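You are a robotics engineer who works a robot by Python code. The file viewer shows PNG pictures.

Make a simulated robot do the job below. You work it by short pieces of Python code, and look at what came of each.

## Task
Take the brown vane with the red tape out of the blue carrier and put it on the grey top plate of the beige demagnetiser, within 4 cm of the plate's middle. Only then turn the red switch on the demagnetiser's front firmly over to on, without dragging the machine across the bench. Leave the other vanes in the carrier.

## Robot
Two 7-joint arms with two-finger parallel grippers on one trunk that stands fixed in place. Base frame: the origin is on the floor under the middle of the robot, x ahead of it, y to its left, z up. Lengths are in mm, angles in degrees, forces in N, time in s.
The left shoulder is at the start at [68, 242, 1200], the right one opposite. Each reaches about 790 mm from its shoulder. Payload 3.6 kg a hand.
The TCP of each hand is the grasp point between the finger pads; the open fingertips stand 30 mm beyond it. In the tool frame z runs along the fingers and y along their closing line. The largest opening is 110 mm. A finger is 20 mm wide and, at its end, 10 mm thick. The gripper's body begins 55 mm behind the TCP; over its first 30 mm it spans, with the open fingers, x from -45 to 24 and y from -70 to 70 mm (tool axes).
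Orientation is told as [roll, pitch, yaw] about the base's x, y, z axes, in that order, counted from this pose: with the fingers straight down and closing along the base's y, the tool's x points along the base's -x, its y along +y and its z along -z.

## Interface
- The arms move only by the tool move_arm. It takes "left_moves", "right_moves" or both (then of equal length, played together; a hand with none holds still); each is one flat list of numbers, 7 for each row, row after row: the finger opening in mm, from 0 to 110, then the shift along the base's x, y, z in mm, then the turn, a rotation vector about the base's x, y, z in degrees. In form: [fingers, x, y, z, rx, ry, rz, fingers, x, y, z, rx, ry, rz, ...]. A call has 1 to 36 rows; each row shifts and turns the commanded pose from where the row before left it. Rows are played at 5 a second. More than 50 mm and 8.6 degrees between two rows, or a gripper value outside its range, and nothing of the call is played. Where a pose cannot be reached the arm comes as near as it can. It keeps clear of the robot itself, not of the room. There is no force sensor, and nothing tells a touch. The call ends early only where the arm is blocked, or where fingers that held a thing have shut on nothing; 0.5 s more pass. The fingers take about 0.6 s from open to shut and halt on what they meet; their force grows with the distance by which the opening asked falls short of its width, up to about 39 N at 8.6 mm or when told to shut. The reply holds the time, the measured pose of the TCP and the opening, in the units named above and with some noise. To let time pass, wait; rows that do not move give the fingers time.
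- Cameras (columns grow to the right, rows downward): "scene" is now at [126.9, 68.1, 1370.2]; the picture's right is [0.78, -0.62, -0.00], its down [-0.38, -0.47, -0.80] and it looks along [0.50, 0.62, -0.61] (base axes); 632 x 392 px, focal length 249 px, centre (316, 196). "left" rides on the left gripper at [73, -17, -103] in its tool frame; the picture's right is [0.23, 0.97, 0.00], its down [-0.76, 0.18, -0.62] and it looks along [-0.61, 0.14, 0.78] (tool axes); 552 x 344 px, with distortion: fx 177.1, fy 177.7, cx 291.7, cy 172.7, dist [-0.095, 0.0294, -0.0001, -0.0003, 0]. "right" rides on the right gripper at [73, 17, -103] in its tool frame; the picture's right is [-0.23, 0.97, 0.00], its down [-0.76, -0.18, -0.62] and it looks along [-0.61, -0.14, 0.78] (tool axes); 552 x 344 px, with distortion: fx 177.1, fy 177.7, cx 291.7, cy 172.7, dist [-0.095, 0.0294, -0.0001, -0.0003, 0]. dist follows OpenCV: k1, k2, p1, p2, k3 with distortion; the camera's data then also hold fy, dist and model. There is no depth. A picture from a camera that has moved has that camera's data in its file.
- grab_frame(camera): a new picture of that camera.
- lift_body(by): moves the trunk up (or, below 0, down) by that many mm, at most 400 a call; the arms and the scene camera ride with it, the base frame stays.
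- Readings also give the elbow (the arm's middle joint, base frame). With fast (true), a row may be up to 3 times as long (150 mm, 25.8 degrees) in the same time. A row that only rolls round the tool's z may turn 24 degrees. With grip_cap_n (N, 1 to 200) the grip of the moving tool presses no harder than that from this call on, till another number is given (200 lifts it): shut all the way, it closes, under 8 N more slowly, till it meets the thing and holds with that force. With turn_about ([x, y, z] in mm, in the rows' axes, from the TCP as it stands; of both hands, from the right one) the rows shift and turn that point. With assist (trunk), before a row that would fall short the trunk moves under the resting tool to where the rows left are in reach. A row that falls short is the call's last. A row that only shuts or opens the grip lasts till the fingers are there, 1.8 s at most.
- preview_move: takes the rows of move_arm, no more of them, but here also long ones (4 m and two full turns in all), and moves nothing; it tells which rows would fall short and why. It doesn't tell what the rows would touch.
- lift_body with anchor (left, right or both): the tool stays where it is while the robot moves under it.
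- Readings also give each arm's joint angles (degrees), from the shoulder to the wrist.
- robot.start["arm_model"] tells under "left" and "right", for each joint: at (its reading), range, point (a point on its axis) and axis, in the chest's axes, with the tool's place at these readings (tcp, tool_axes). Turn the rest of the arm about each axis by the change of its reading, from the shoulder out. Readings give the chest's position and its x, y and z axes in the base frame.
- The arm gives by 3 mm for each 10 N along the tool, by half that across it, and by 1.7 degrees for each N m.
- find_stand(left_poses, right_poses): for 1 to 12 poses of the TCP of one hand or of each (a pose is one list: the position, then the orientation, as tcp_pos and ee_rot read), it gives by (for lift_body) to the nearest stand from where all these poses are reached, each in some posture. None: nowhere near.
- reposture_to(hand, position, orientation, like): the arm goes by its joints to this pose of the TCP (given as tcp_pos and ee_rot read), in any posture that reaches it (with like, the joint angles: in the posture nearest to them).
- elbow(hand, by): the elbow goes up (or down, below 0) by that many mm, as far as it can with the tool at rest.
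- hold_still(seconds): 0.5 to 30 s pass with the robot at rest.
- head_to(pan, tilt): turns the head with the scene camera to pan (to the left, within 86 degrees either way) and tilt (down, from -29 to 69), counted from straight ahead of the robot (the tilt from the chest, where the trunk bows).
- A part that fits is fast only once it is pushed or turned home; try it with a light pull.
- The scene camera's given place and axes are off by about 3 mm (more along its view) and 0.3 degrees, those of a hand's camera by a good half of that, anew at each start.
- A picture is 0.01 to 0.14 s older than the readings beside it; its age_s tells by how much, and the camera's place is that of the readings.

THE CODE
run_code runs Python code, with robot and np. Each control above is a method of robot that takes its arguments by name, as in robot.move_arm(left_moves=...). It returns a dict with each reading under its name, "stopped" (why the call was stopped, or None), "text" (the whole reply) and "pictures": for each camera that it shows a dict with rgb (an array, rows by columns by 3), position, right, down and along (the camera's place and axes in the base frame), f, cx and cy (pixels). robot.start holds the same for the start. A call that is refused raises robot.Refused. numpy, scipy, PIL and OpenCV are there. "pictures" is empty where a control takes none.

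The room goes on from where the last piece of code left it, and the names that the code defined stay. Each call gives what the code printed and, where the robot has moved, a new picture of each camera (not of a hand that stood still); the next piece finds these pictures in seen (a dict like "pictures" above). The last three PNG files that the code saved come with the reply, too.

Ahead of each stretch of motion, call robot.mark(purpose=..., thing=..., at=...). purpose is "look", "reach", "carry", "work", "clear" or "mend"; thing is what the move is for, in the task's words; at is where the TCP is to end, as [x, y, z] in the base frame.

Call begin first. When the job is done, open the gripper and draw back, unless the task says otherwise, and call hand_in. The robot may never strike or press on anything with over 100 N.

Request:
begin()

```text
The code runs in /workdir/runs/start0.
clock: 0.0
left_tcp_pos: [323.7, 381.8, 1193.4]
left_ee_rot: [-0.1, 0.0, 0.1]
left_opening: 110.2
left_joint angles: [20.7, 135.2, -2.5, 121.6, 163.0, -94.1, 48.8]
left_elbow: [48.9, 462.3, 1420.8]
right_tcp_pos: [405.4, 71.1, 1193.2]
right_ee_rot: [0.0, 0.1, 0.0]
right_opening: 110.0
right_joint angles: [132.7, -1.1, -97.9, 80.7, -88.2, 107.1, -135.4]
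right_elbow: [327.1, -209.3, 1375.0]
trunk travel left (down, up): [-315.0, 448.0]
chest position: [49.4, 0.7, 1202.8]
chest axes: [[0.9909, 0.0, -0.1344], [0.0, 1.0, -0.0002], [0.1344, 0.0002, 0.9909]]
head pan, tilt: [51.4, 37.2]
at 0 s; pictures: scene, right, left
```

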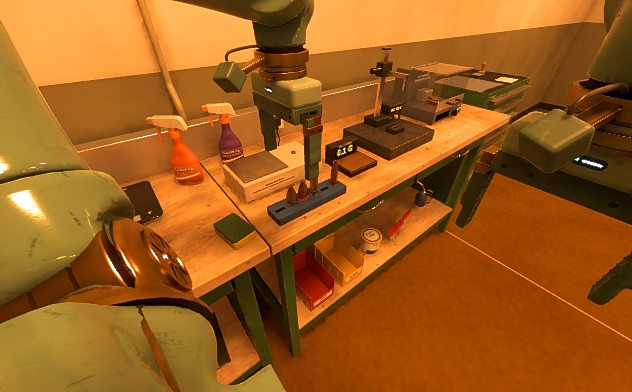

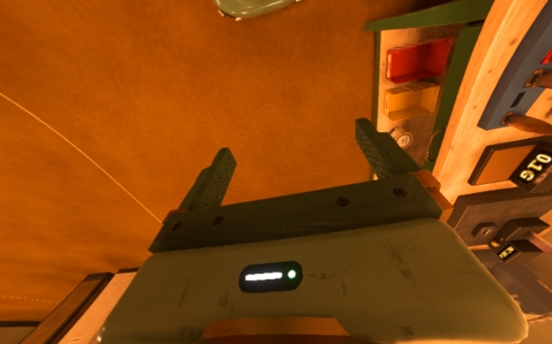

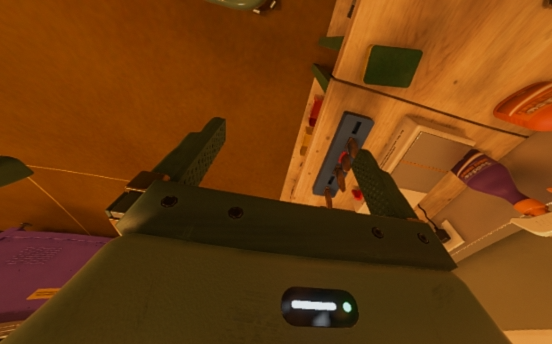

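```python
import cv2, json
from PIL import Image
S=robot.start
print(S.keys())
for k,v in S['pictures'].items():
    print(k,{a:b for a,b in v.items() if a!='rgb'})
def crop(p,box,s,name):
    im=Image.fromarray(p['rgb']).crop(box)
    im=im.resize((im.width*s,im.height*s),Image.BICUBIC); im.save(name)
crop(S['pictures']['scene'],(200,110,400,250),6,'a.png')
crop(S['pictures']['left'],(290,90,490,240),6,'b.png')
crop(S['pictures']['right'],(432,0,552,200),5,'c.png')
print(S['arm_model'])
```

```text
dict_keys(['stopped', 'text', 'clock', 'left_tcp_pos', 'left_ee_rot', 'left_opening', 'left_joint angles', 'left_elbow', 'right_tcp_pos', 'right_ee_rot', 'right_opening', 'right_joint angles', 'right_elbow', 'trunk travel left (down, up)', 'chest position', 'chest axes', 'head pan, tilt', 'pictures', 'arm_model'])
scene {'position': array([ 126.9,   68.1, 1370.2]), 'right': array([ 7.815e-01, -6.239e-01, -2.000e-04]), 'down': array([-0.378 , -0.4732, -0.7958]), 'along': array([ 0.4964,  0.622 , -0.6056]), 'f': 248.9, 'cx': 316.0, 'cy': 196.0, 'age_s': 0.048}
right {'position': array([ 334.7,   89.4, 1297. ]), 'right': array([2.263e-01, 9.741e-01, 1.000e-04]), 'down': array([ 0.7613, -0.1769,  0.6238]), 'along': array([ 0.6077, -0.1411, -0.7815]), 'f': 177.1, 'cx': 291.7, 'cy': 172.7, 'fy': 177.7, 'dist': array([-0.095 ,  0.0294, -0.0001, -0.0003,  0.    ]), 'model': 'radial', 'age_s': 0.044}
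left {'position': array([ 249.7,  366.2, 1298.3]), 'right': array([-2.290e-01,  9.735e-01,  7.000e-04]), 'down': array([0.7612, 0.1786, 0.6235]), 'along': array([ 0.6069,  0.1434, -0.7818]), 'f': 177.1, 'cx': 291.7, 'cy': 172.7, 'fy': 177.7, 'dist': array([-0.095 ,  0.0294, -0.0001, -0.0003,  0.    ]), 'model': 'radial', 'age_s': 0.017}
{'left': {'at': [20.69, 135.23, -2.48, 121.58, 163.04, -94.08, 48.77], 'range': [[-66.0, 170.0], [-23.0, 147.0], [-147.0, 147.0], [2.0, 144.0], [-164.0, 164.0], [-164.0, 164.0], [-172.0, 172.0]], 'point': [[19.5, 173.4, 0.2], [19.5, 241.5, 0.3], [-4.0, 307.4, 62.4], [-31.3, 462.0, 217.0], [63.2, 448.4, 231.9], [246.7, 381.3, 217.9], [254.1, 381.4, 163.4]], 'axis': [[0.0, -1.0, -0.0002], [0.9354, 0.0, 0.3537], [0.2511, -0.7041, -0.6643], [0.2083, 0.7095, -0.6732], [-0.9368, 0.3425, 0.0712], [-0.7121, -0.5719, 0.4074], [-0.135, -0.0007, 0.9908]], 'slides': [False, False, False, False, False, False, False], 'tcp': [272.3, 381.5, 29.7], 'tool_axes': [[-0.9908, -0.0013, -0.135], [-0.0013, 1.0, 0.0005], [0.135, 0.0007, -0.9908]]}, 'right': {'at': [132.71, -1.07, -97.91, 80.72, -88.2, 107.14, -135.41], 'range': [[-66.0, 170.0], [-23.0, 147.0], [-147.0, 147.0], [2.0, 144.0], [-164.0, 164.0], [-164.0, 164.0], [-172.0, 172.0]], 'point': [[19.5, -173.9, 0.2], [19.5, -242.0, 0.2], [88.2, -240.2, 63.7], [250.9, -207.3, 208.6], [289.8, -121.1, 228.4], [328.5, 70.9, 227.9], [335.8, 70.9, 173.4]], 'axis': [[0.0, -1.0, -0.0002], [0.6787, 0.0002, -0.7345], [0.7343, 0.0185, 0.6785], [-0.6741, 0.1375, 0.7257], [0.1972, 0.9804, -0.0026], [-0.5358, 0.6164, -0.577], [0.1339, 0.0003, -0.991]], 'slides': [False, False, False, False, False, False, False], 'tcp': [353.9, 71.0, 39.6], 'tool_axes': [[-0.991, -0.0006, -0.1339], [-0.0006, 1.0, 0.0002], [0.1339, 0.0003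, -0.991]]}}
at 0 s; pictures: a.png, b.png, c.png
```

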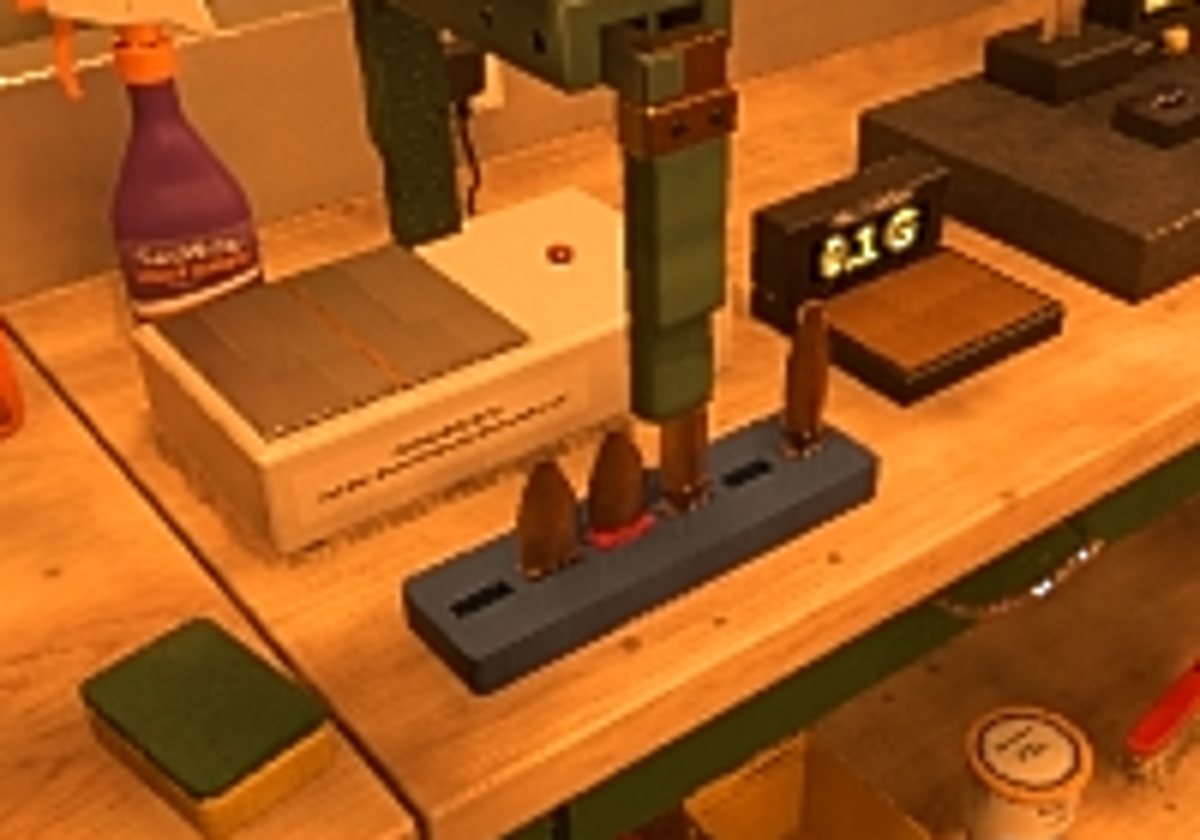

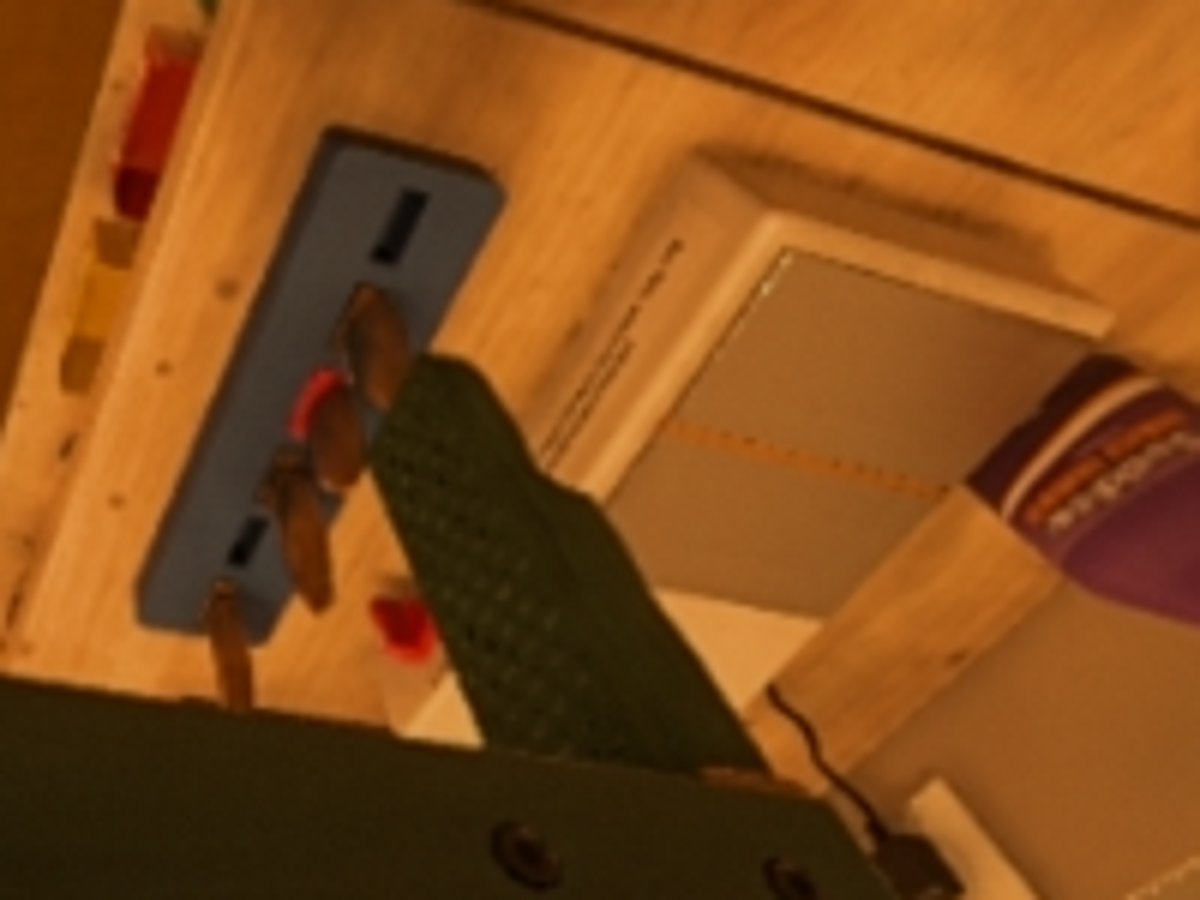

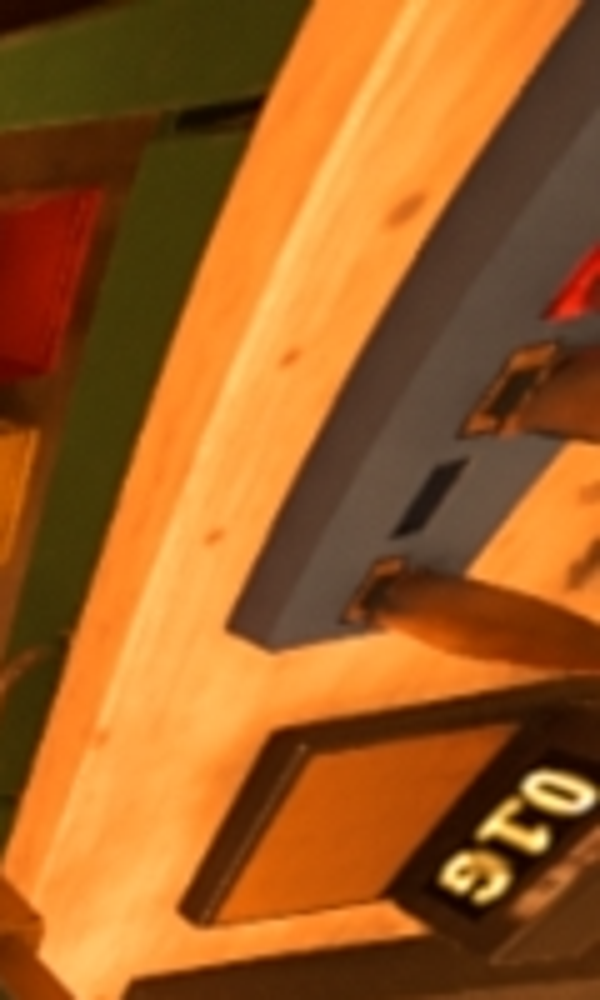

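```python
from scipy.spatial.transform import Rotation as Rot
np.set_printoptions(precision=1,suppress=True,linewidth=150)
def Kof(p): return np.array([[p['f'],0,p['cx']],[0,p.get('fy',p['f']),p['cy']],[0,0,1.]])
def Rof(p): return np.array([p['right'],p['down'],p['along']],float)
def ray(p,uv):
    d=np.array(p['dist'],float) if 'dist' in p else np.zeros(5)
    n=cv2.undistortPointsIter(np.array([[uv]],float),Kof(p),d,None,None,(3,100,1e-9))[0,0]
    v=Rof(p).T@np.array([n[0],n[1],1.]); return np.array(p['position'],float),v/np.linalg.norm(v)
def proj(p,X):
    X=np.atleast_2d(np.array(X,float)); c=(X-np.array(p['position']))@Rof(p).T
    d=np.array(p['dist'],float) if 'dist' in p else np.zeros(5)
    return cv2.projectPoints(c,np.zeros(3),np.zeros(3),Kof(p),d)[0][:,0]
def tri(*obs):
    A=np.zeros((3,3));b=np.zeros(3);rs=[ray(p,uv) for p,uv in obs]
    for o,v in rs:
        M=np.eye(3)-np.outer(v,v);A+=M;b+=M@o
    X=np.linalg.solve(A,b)
    return X,[round(float(np.linalg.norm(np.cross(X-o,v))),1) for o,v in rs]
def onz(p,uv,z):
    o,v=ray(p,uv);return o+v*(z-o[2])/v[2]
P0=S['pictures'];sc=P0['scene'];lf=P0['left'];rt=P0['right']
a=lambda x,y:(200+x/6-.5,110+y/6-.5)
b=lambda x,y:(290+x/6-.5,90+y/6-.5)
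c=lambda x,y:(432+x/5-.5,y/5-.5)
pts={'car near-front top':(a(480,662),b(330,138)),'car near back top':(a(405,580),b(503,185)),'car far front top':(a(877,458),b(140,620)),
'slot0':(a(482,598),b(400,226)),'slot4':(a(748,473),b(247,540)),
'tip1':(a(545,458),b(388,405)),'tip2':(a(617,430),b(340,487)),'plate nf':(a(272,440),b(785,248)),'plate line front':(a(397,388),b(668,428)),
'box top nf':(a(266,462),b(770,210)),'box bot nf':(a(283,553),b(697,152)),'box top nb':(a(130,326),b(1115,315)),'plate fb':(a(405,245),b(825,617)),'knot':(a(630,644),b(227,290)),'knot2':(a(720,621),b(165,368)),'knot3':(a(835,557),b(117,500))}
for k,(u,v) in pts.items(): print(k,*tri((sc,u),(lf,v)))
print(tri((sc,a(630,644)),(lf,b(227,290)),(rt,c(405,211))))
print(tri((sc,a(748,473)),(lf,b(247,540)),(rt,c(432,498))))
print(tri((sc,a(835,557)),(lf,b(117,500)),(rt,c(213,536))))
```

```text
car near-front top [354.4 509.2 920.3] [0.6, 0.6]
car near back top [355.6 579.9 920.7] [1.8, 1.8]
car far front top [605.6 516.2 917.5] [0.6, 0.6]
slot0 [381.7 552.2 914.3] [0.6, 0.6]
slot4 [545.8 551.3 914.6] [0.4, 0.4]
tip1 [420.3 545.4 982.7] [1.5, 1.5]
tip2 [459.  543.6 982.8] [1.3, 1.3]
plate nf [339.1 670.5 959.6] [1.6, 1.6]
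plate line front [417.4 680.2 954.8] [2.3, 2.3]
box top nf [328.4 655.6 959.4] [1.9, 1.9]
box bot nf [328.8 661.2 900. ] [2.0, 2.0]
box top nb [327.9 816.6 961.7] [0.1, 0.1]
plate fb [508.  841.5 942.8] [1.8, 1.8]
knot [433.4 503.9 891. ] [0.8, 0.8]
knot2 [477.1 490.  890.9] [0.4, 0.4]
knot3 [552.9 490.1 892.8] [0.3, 0.3]
(array([434.5, 504.8, 888.9]), [1.2, 0.8, 0.6])
(array([544.5, 550.4, 915.4]), [0.1, 0.9, 0.9])
(array([553.5, 490.4, 891.3]), [0.7, 0.8, 1.2])
at 0 s; pictures: none, as the robot has not moved
```

```python
def avg(cam,n=8):
    fr=[robot.grab_frame(camera=cam) for i in range(n)]
    ps=[f['pictures'][cam] for f in fr]
    p=dict(ps[-1]);p['rgb']=np.mean([q['rgb'].astype(float) for q in ps],0).round().astype(np.uint8)
    for k in ('position','right','down','along'): p[k]=np.mean([q[k] for q in ps],0)
    return p
def crop(p,box,s,name,gam=1.0):
    arr=(255*(p['rgb']/255.)**gam).astype(np.uint8)
    im=Image.fromarray(arr).crop(box)
    im=im.resize((im.width*s,im.height*s),Image.LANCZOS); im.save(name)
sc=avg('scene');lf=avg('left');rt=avg('right')
crop(sc,(260,150,360,230),12,'a.png',.8)
crop(lf,(300,120,400,220),10,'b.png',.8)
crop(sc,(0,0,632,392),2,'c.png',.8)
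print(sc['position'],lf['position'])
```

```text
[ 126.9   68.1 1370.2] [ 249.7  366.2 1298.3]
at 0 s; pictures: a.png, b.png, c.png
```

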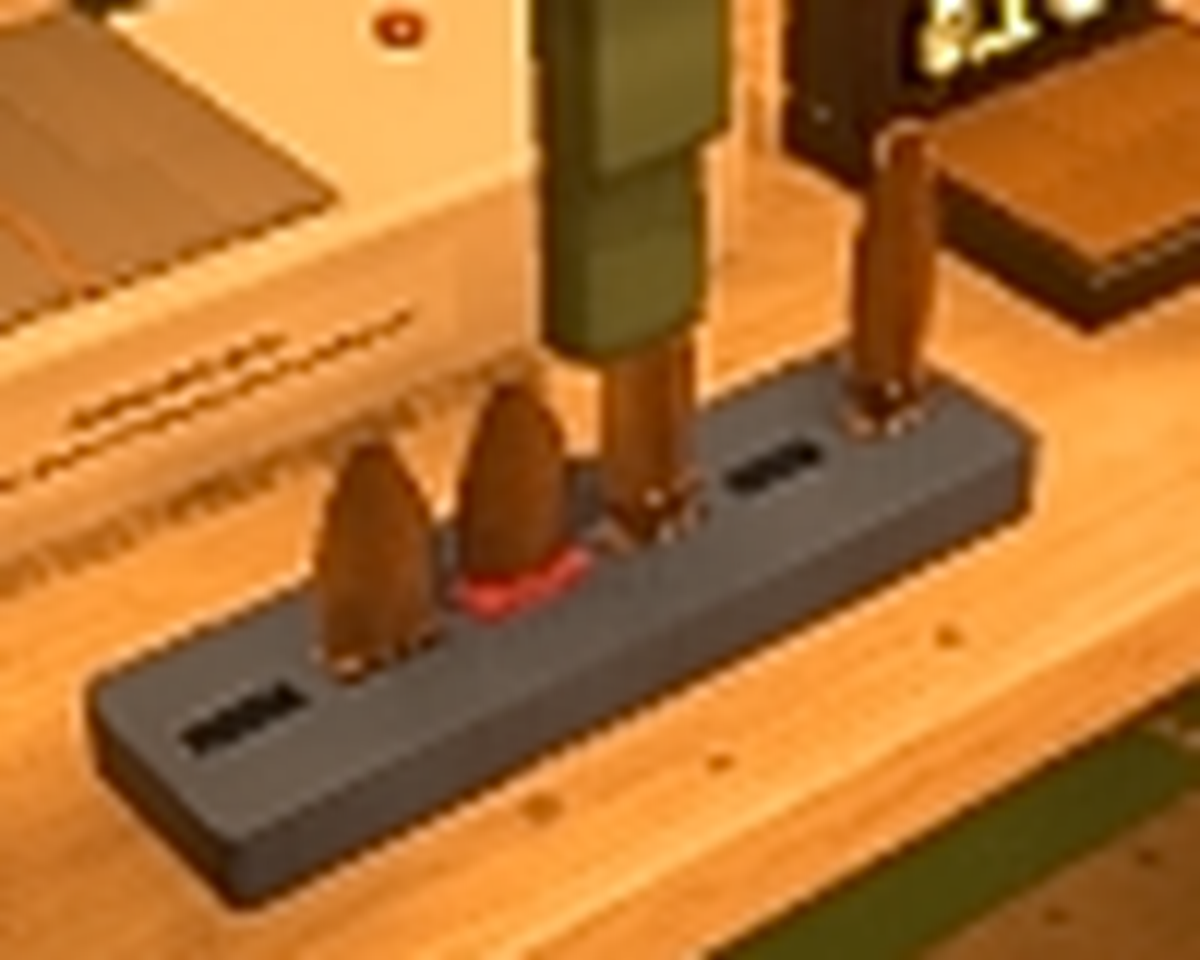

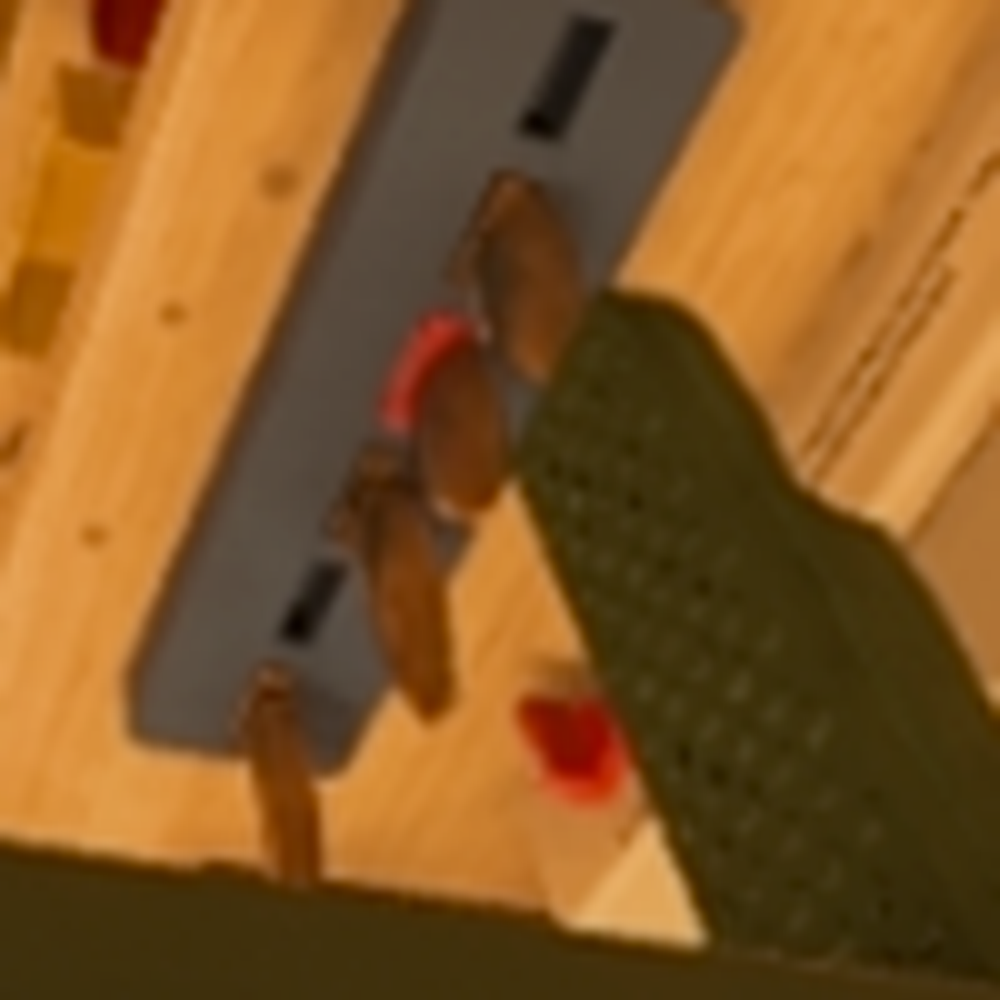

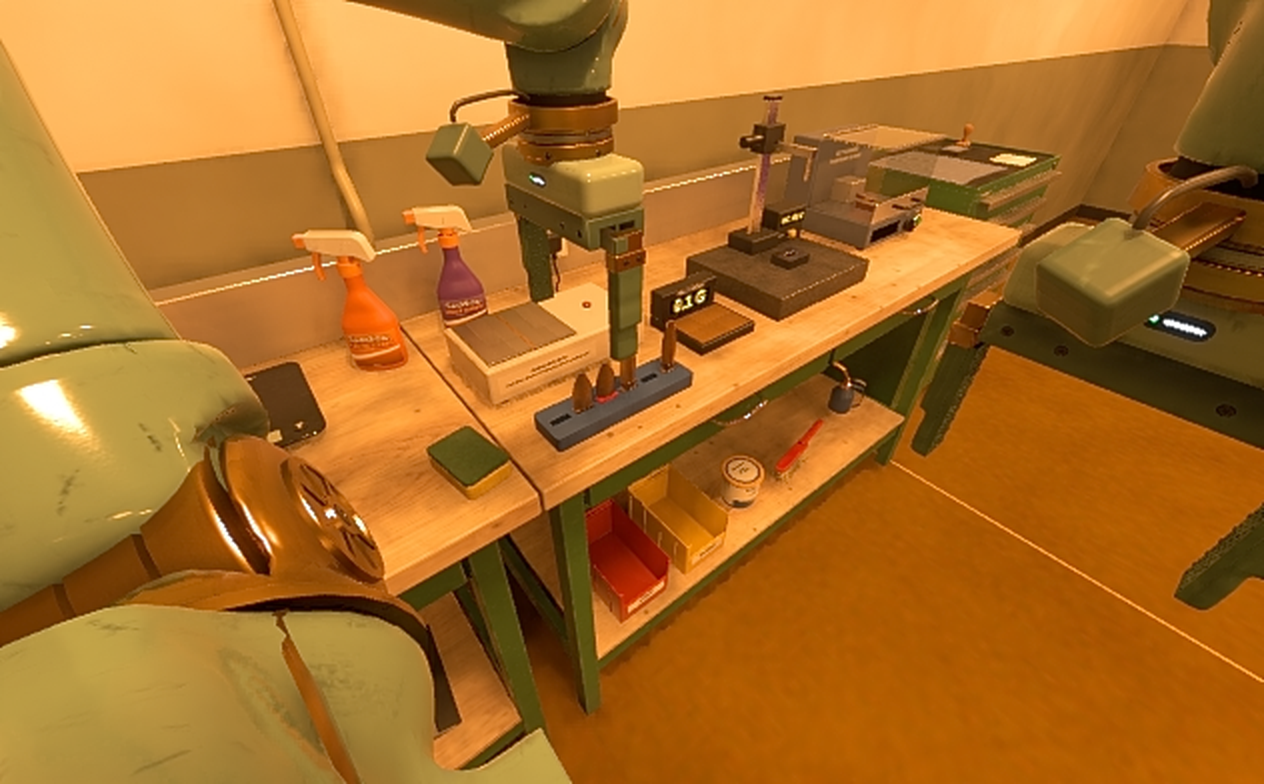

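```python
from scipy.spatial.transform import Slerp
R0=Rot.from_matrix(np.diag([-1.,1,-1]))
def ori(r,p,y): return Rot.from_euler('xyz',[r,p,y],degrees=True)*R0
def rpy(R): return (R*R0.inv()).as_euler('xyz',degrees=True)
cur={'p':np.array(S['left_tcp_pos'],float),'R':ori(*S['left_ee_rot']),'g':110.}
def rows_from(poses,start=None):
    s=start or cur;p,R=s['p'],s['R'];out=[]
    for q,Q,g in poses:
        out+=[float(g)]+list(map(float,q-p))+list(map(float,(Q*R.inv()).as_rotvec(degrees=True)));p,R=q,Q
    return out
def seg(p1,R1,g1,n,start=None,ctrl=None,ease=True):
    s=start or cur;p0,Ra,g0=s['p'],s['R'],s['g'];p1=np.array(p1,float);out=[]
    rv=(R1*Ra.inv()).as_rotvec()
    cp=[p0]+[np.array(c,float) for c in (ctrl or [])]+[p1]
    for i in range(1,n+1):
        t=i/n
        if ease: t=0.4*t+0.6*(t*t*(3-2*t))
        pts=cp
        while len(pts)>1: pts=[(1-t)*u+t*v for u,v in zip(pts,pts[1:])]
        out.append((pts[0],Rot.from_rotvec(rv*t)*Ra,g0+(g1-g0)*t))
    return out
def st(po): return {'p':po[-1][0],'R':po[-1][1],'g':po[-1][2]}
def go(poses,**kw):
    global last
    r=robot.move_arm(left_moves=rows_from(poses),**kw);last=r
    cur.update(st(poses))
    print(r['stopped'],'cmd',cur['p'],rpy(cur['R']),'meas',r['left_tcp_pos'],r['left_ee_rot'],r['left_opening'],r['left_joint angles'],r['left_elbow'],r['chest position'])
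    return r
s1=seg([425,546,1035],ori(0,-30,0),56,9,ctrl=[[390,520,1130]])
s2=seg([461,546,965],ori(0,-30,0),40,4,start=st(s1))
s3=seg([461,546,1040],ori(0,-30,0),40,2,start=st(s2))
s4=seg([415,705,980],ori(0,55,-90),40,20,start=st(s3),ctrl=[[440,600,1110],[415,705,1080]])
print(robot.preview_move(left_moves=rows_from(s1+s2+s3+s4))['text'])
for yaw in (-90,):
  for tilt in (20,40):
    for rot in (-45,0,45):
        R=Rot.from_euler('y',rot,degrees=True)*ori(0,tilt,yaw)
        print(tilt,rot,robot.find_stand(left_poses=[[560,640,940]+list(map(float,rpy(R)))])['text'])
```

```text
every row is in reach
20 -45 by: -100.0
20 0 by: -200.0
20 45 by: None
40 -45 by: -100.0
40 0 by: -300.0
40 45 by: -300.0
at 0 s; pictures: scene
```

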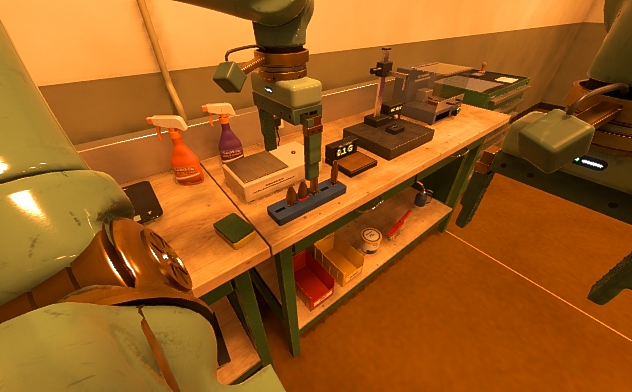

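```python
robot.mark(purpose="reach",thing="brown vane with the red tape",at=[461,546,965])
r=go(s1)
sc1=avg('scene');lf1=avg('left')
crop(sc1,(215,130,365,235),8,'a.png',.8)
crop(lf1,(150,20,552,260),3,'b.png',.8)
```

```text
None cmd [ 425.  546. 1035.] [ -0. -30.   0.] meas [422.9, 547.1, 1035.8] [0.2, -30.0, -0.1] 55.5 [44.5, 105.7, -48.2, 107.9, 109.0, -54.6, 22.7] [44.9, 548.5, 1262.3] [48.5, 1.5, 1202.6]
at 2 s; pictures: scene, left, a.png, b.png
```

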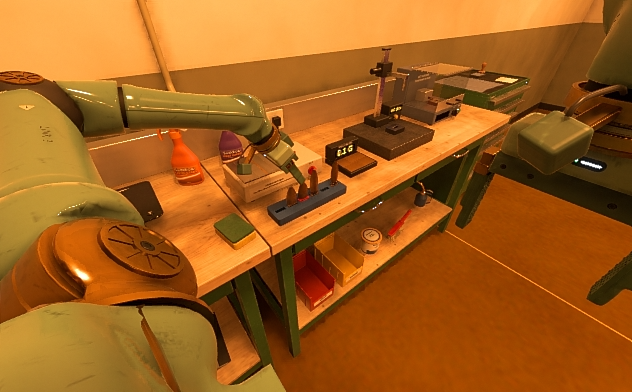

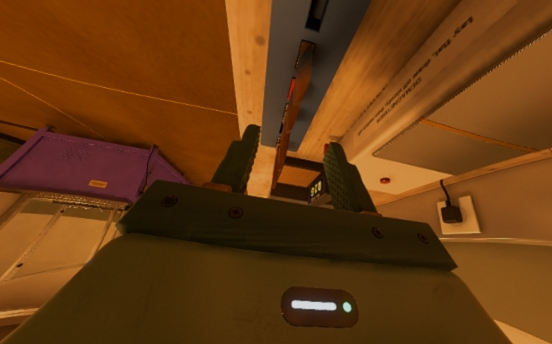

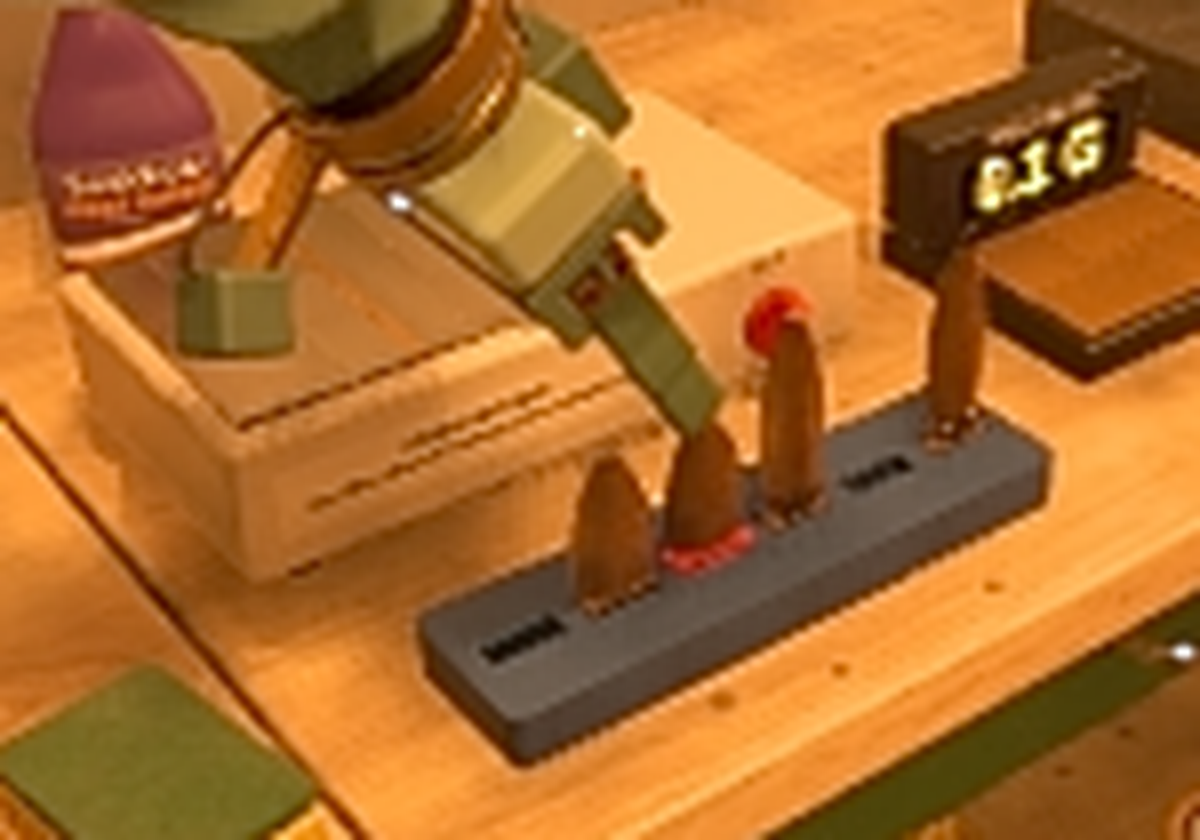

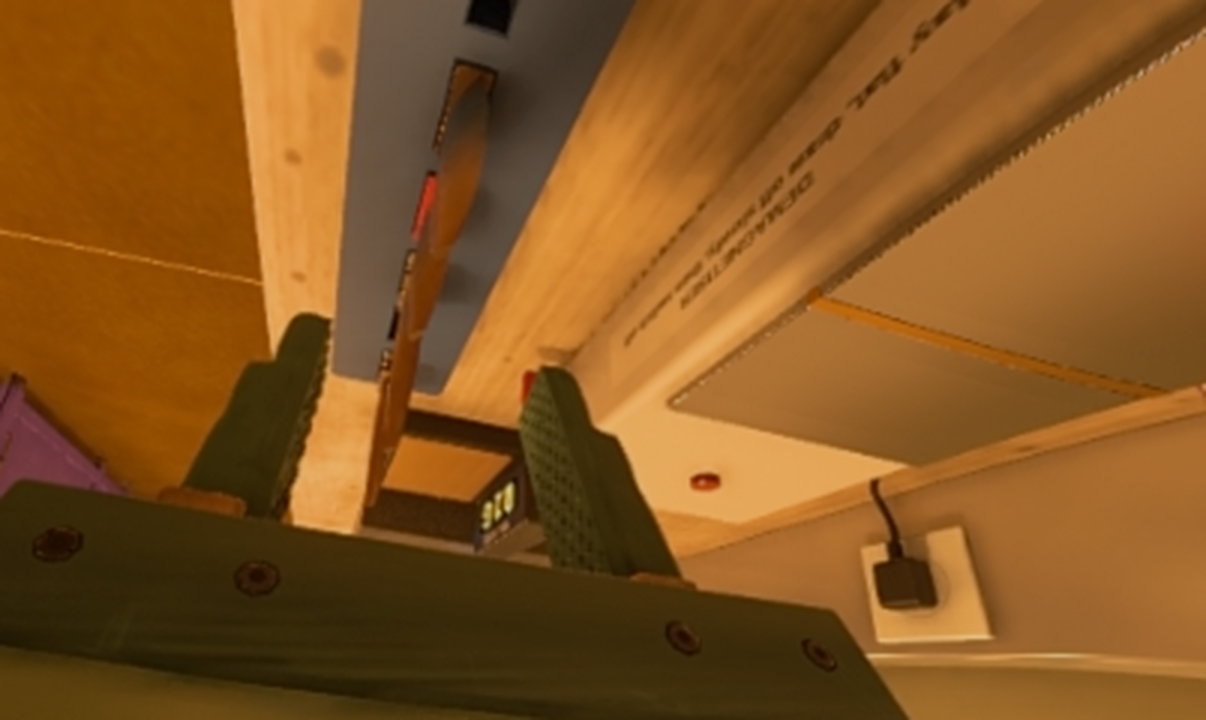

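```python
crop(lf1,(260,20,340,150),9,'a.png',.6)
crop(sc1,(280,155,330,210),20,'b.png',.8)
def ortho(p,o,ex,ey,w,h,s,name=None,gam=.7):
    u,v=np.meshgrid(np.arange(w*s)/s,np.arange(h*s)/s)
    X=np.array(o,float)+u.reshape(-1,1)*np.array(ex,float)+v.reshape(-1,1)*np.array(ey,float)
    uv=proj(p,X).reshape(h*s,w*s,2).astype(np.float32)
    im=cv2.remap(p['rgb'],uv[...,0],uv[...,1],cv2.INTER_CUBIC)
    im=(255*(im/255.)**gam).astype(np.uint8)
    if name: Image.fromarray(im).save(name)
    return im
ortho(lf1,[350,590,916],[1,0,0],[0,-1,0],270,90,5,'c.png');
print(lf1['position'])
```

```text
[ 308.1  530.8 1088.2]
at 2 s; pictures: a.png, b.png, c.png
```

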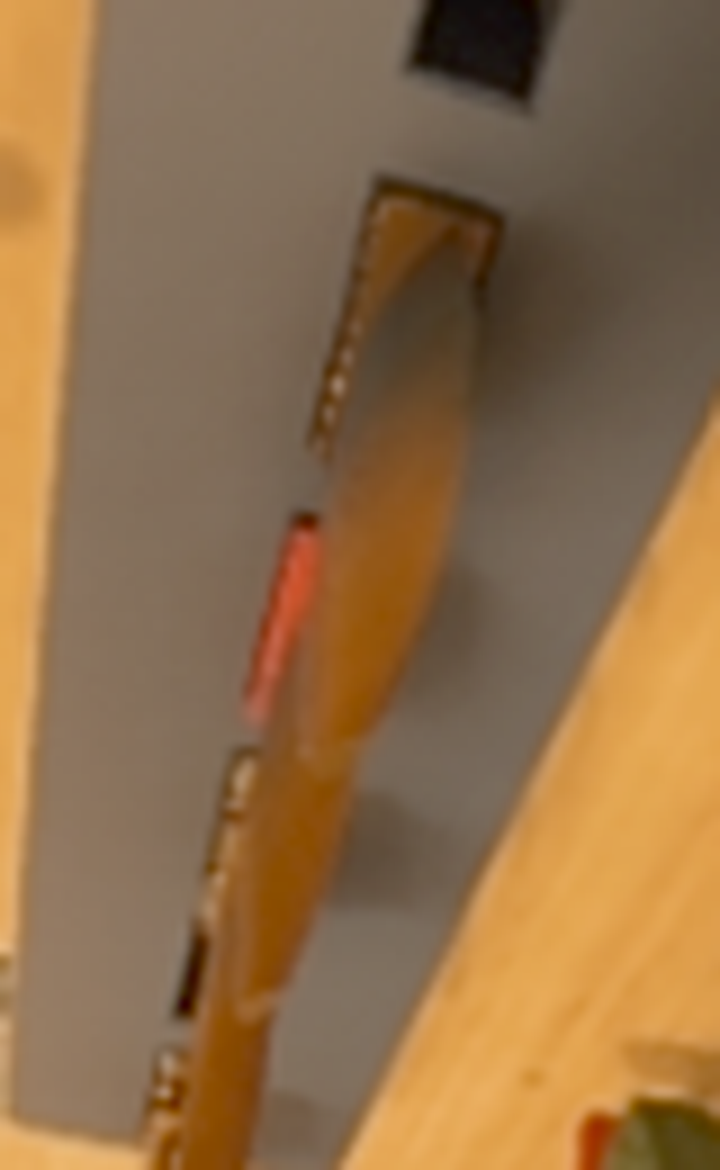

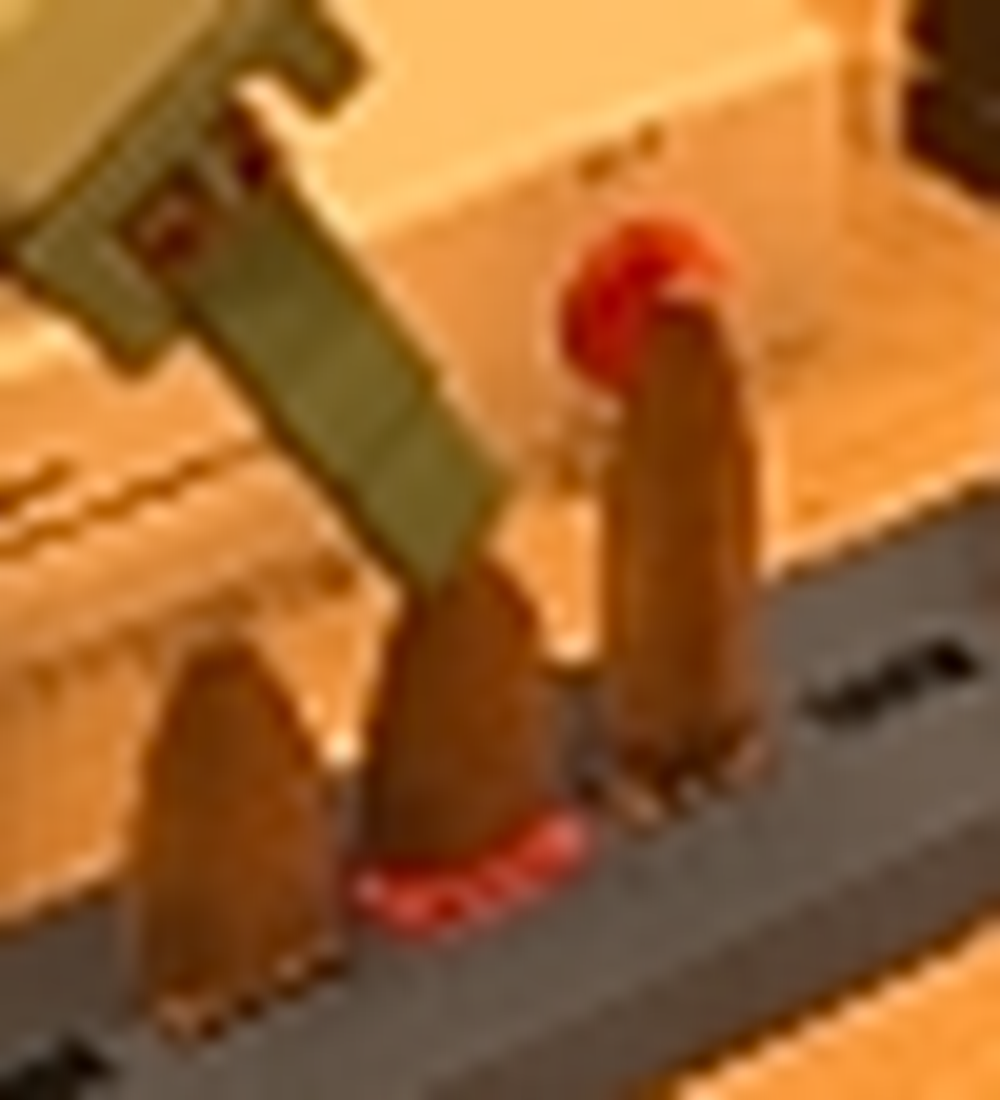

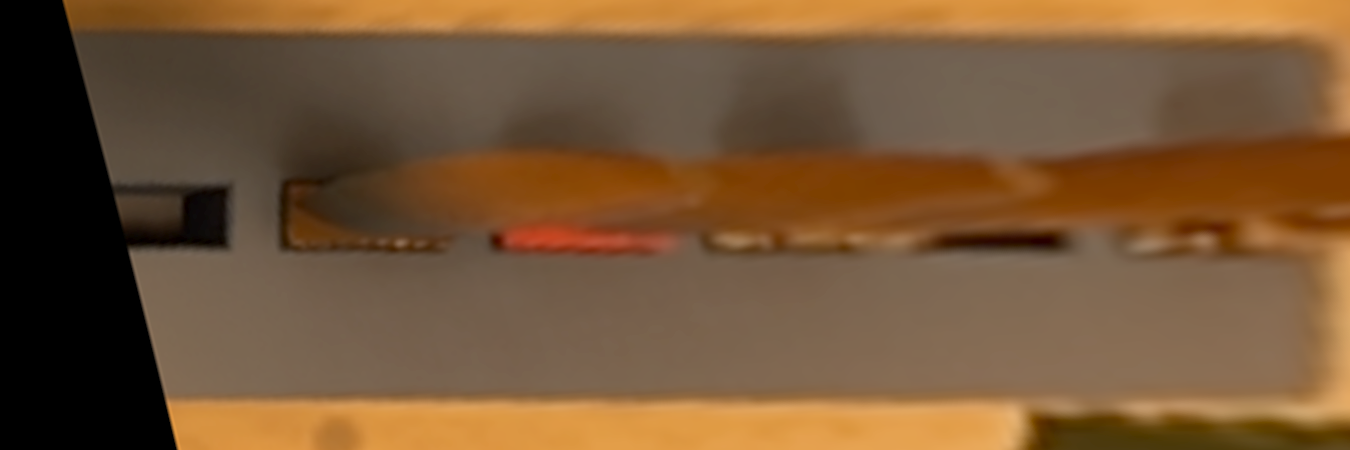

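```python
ims=[ortho(p,[395,546.5,1015],[1,0,0],[0,0,-1],135,110,5) for p in (sc,lf,sc1,rt)]
for im in ims:
    for x in range(400,530,10): im[:8 if x%50 else 20,(x-395)*5]=255
    for z in range(910,1015,10): im[(1015-z)*5,:8 if z%50 else 20]=255
Image.fromarray(np.vstack([np.hstack(ims[::2]),np.hstack(ims[1::2])])).save('a.png')
```

```text
at 2 s; pictures: a.png
```

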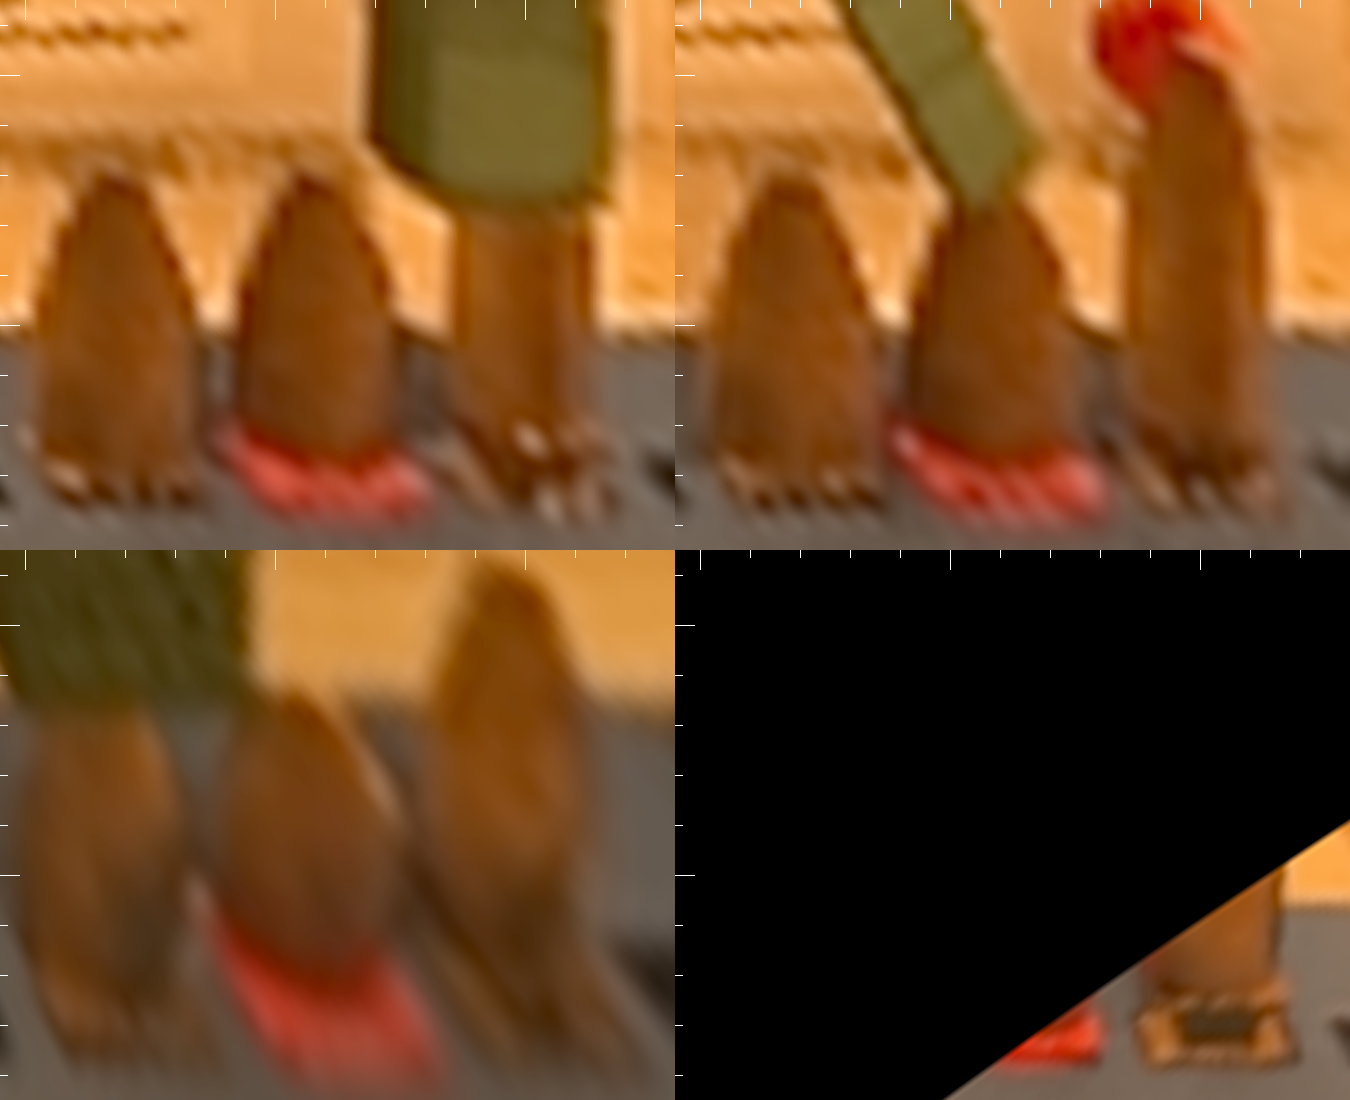

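```python
robot.mark(purpose="reach",thing="brown vane with the red tape",at=[451,548,964])
Rg=ori(0,-30,-11)
po=seg([451,548,964],Rg,34,5)
po+=[(po[-1][0],Rg,0)]
r=go(po,grip_cap_n=18)
sc2=avg('scene');lf2=avg('left')
crop(sc2,(215,130,365,235),8,'a.png',.8)
crop(lf2,(200,0,420,220),4,'b.png',.7)
```

```text
None cmd [451. 548. 964.] [  0. -30. -11.] meas [448.7, 548.4, 962.8] [0.4, -29.7, -11.0] 6.3 [42.6, 95.2, -52.3, 97.7, 110.1, -49.8, 3.0] [76.8, 557.9, 1212.2] [48.5, 1.4, 1202.6]
at 6 s; pictures: scene, left, a.png, b.png
```

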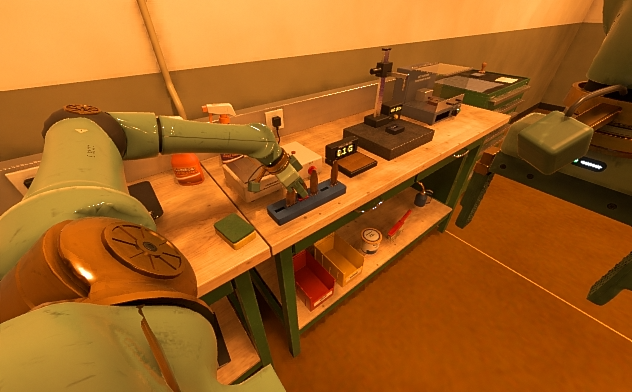

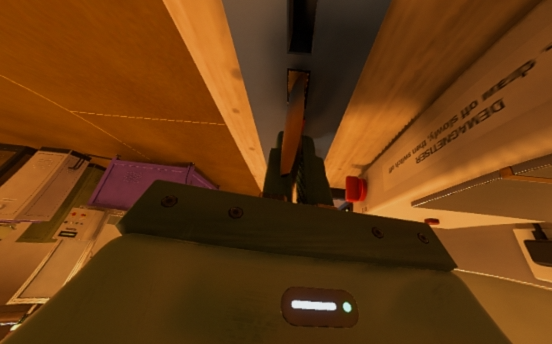

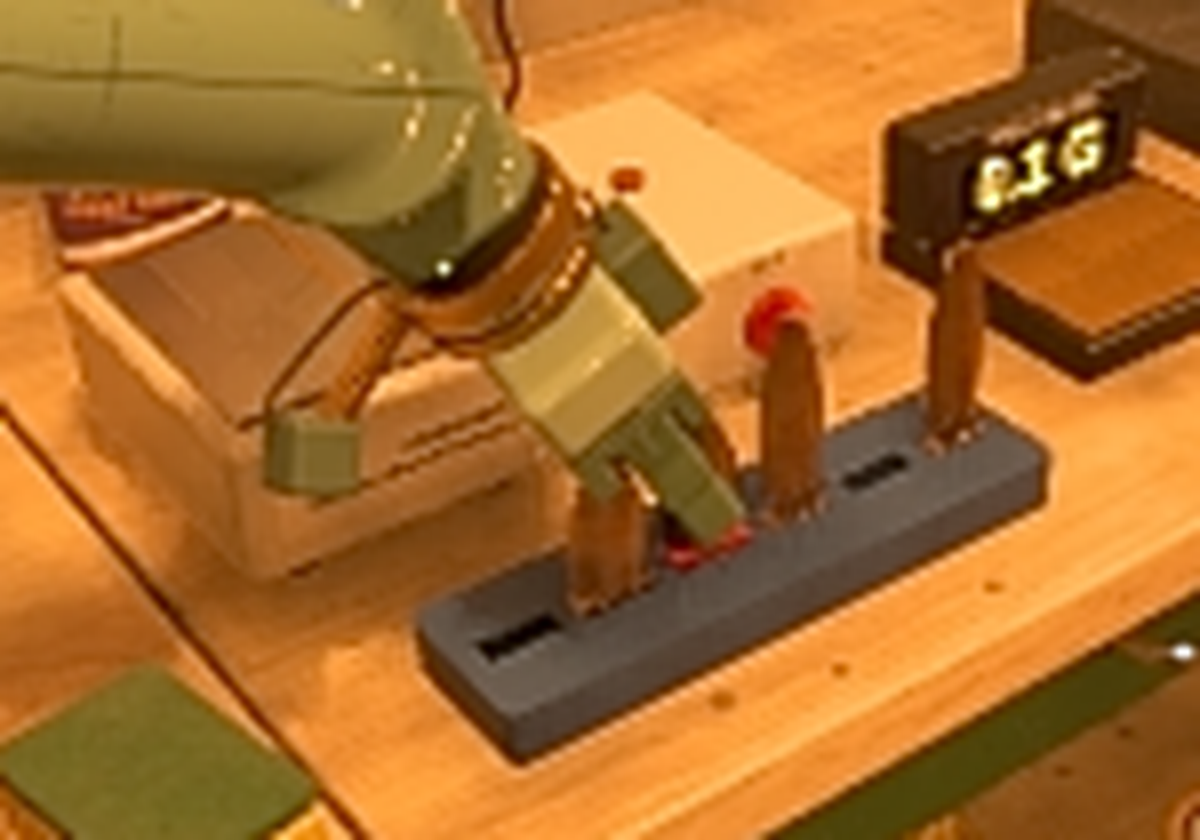

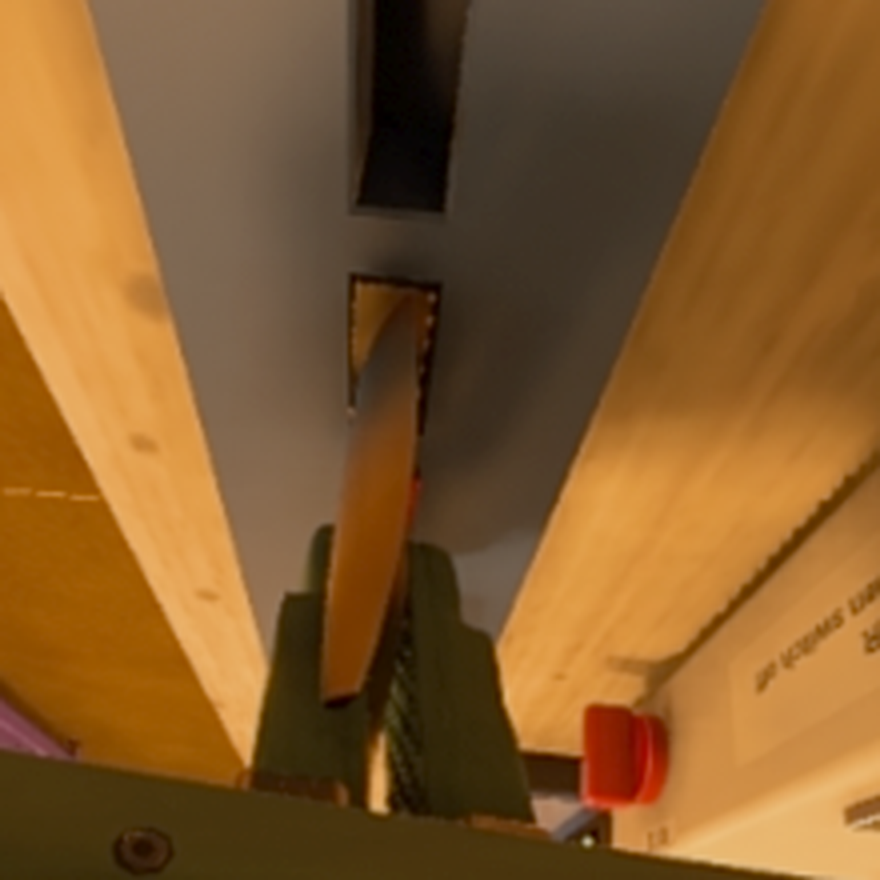

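```python
d=lambda x,y:(150+x/3-.5,20+y/3-.5)
e=lambda x,y:(200+x/4-.5,y/4-.5)
f8=lambda x,y:(215+x/8-.5,130+y/8-.5)
print('line front',tri((sc,a(397,388)),(lf,b(668,428)),(lf1,d(812,298))))
print('line back',tri((sc,a(284,282)),(lf,b(945,492)),(lf1,d(1155,395))))
print('plate ff',tri((sc,a(530,340)),(lf1,d(668,405))))
print('plate fb',tri((lf,b(825,617)),(lf1,d(915,465))))
print('lamp',tri((sc,a(560,254)),(lf1,d(706,482))))
print('knot',tri((sc,a(630,644)),(lf,b(227,290)),(lf1,d(330,62)),(lf2,e(148,298))))
for z in (960,963):
  print(z,[onz(sc,a(*u),z) for u in [(272,440),(530,340),(405,245),(152,323)]], onz(lf,b(785,248),z),onz(lf1,d(812,298),z),onz(lf1,d(1155,395),z))
print('box ff',onz(sc1,f8(853,213),961))
crop(lf2,(330,160,390,220),16,'a.png',.7)
print('disc',tri((sc1,f8(775,318)),(lf2,e(652,760))))
print(lf2['position'])
```

```text
line front (array([412.3, 667.3, 965.5]), [4.0, 2.4, 2.6])
line back (array([410.4, 800.5, 971.6]), [4.2, 1.8, 2.5])
plate ff (array([484.3, 659. , 969.9]), [1.8, 1.8])
plate fb (array([484.8, 800.3, 973. ]), [0.9, 0.9])
lamp (array([550. , 727.8, 971.3]), [1.8, 1.8])
knot (array([429.1, 498.9, 898.9]), [1.9, 2.3, 0.8, 1.2])
960 [array([340.2, 669. , 960. ]), array([491.3, 670.6, 960. ]), array([494.6, 810.4, 960. ]), array([339.5, 815.2, 960. ])] [337.6 671.  960. ] [419.6 672.4 960. ] [421.6 833.9 960. ]
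963 [array([338.6, 664.6, 963. ]), array([488.7, 666.2, 963. ]), array([491.9, 805. , 963. ]), array([338. , 809.7, 963. ])] [336.9 668.3 963. ] [417.  669.1 963. ] [419.  826.8 963. ]
box ff [618.1 655.7 961. ]
disc (array([566.4, 645.6, 935.5]), [2.5, 2.5])
[ 332.8  554.5 1018.2]
at 6 s; pictures: a.png
```

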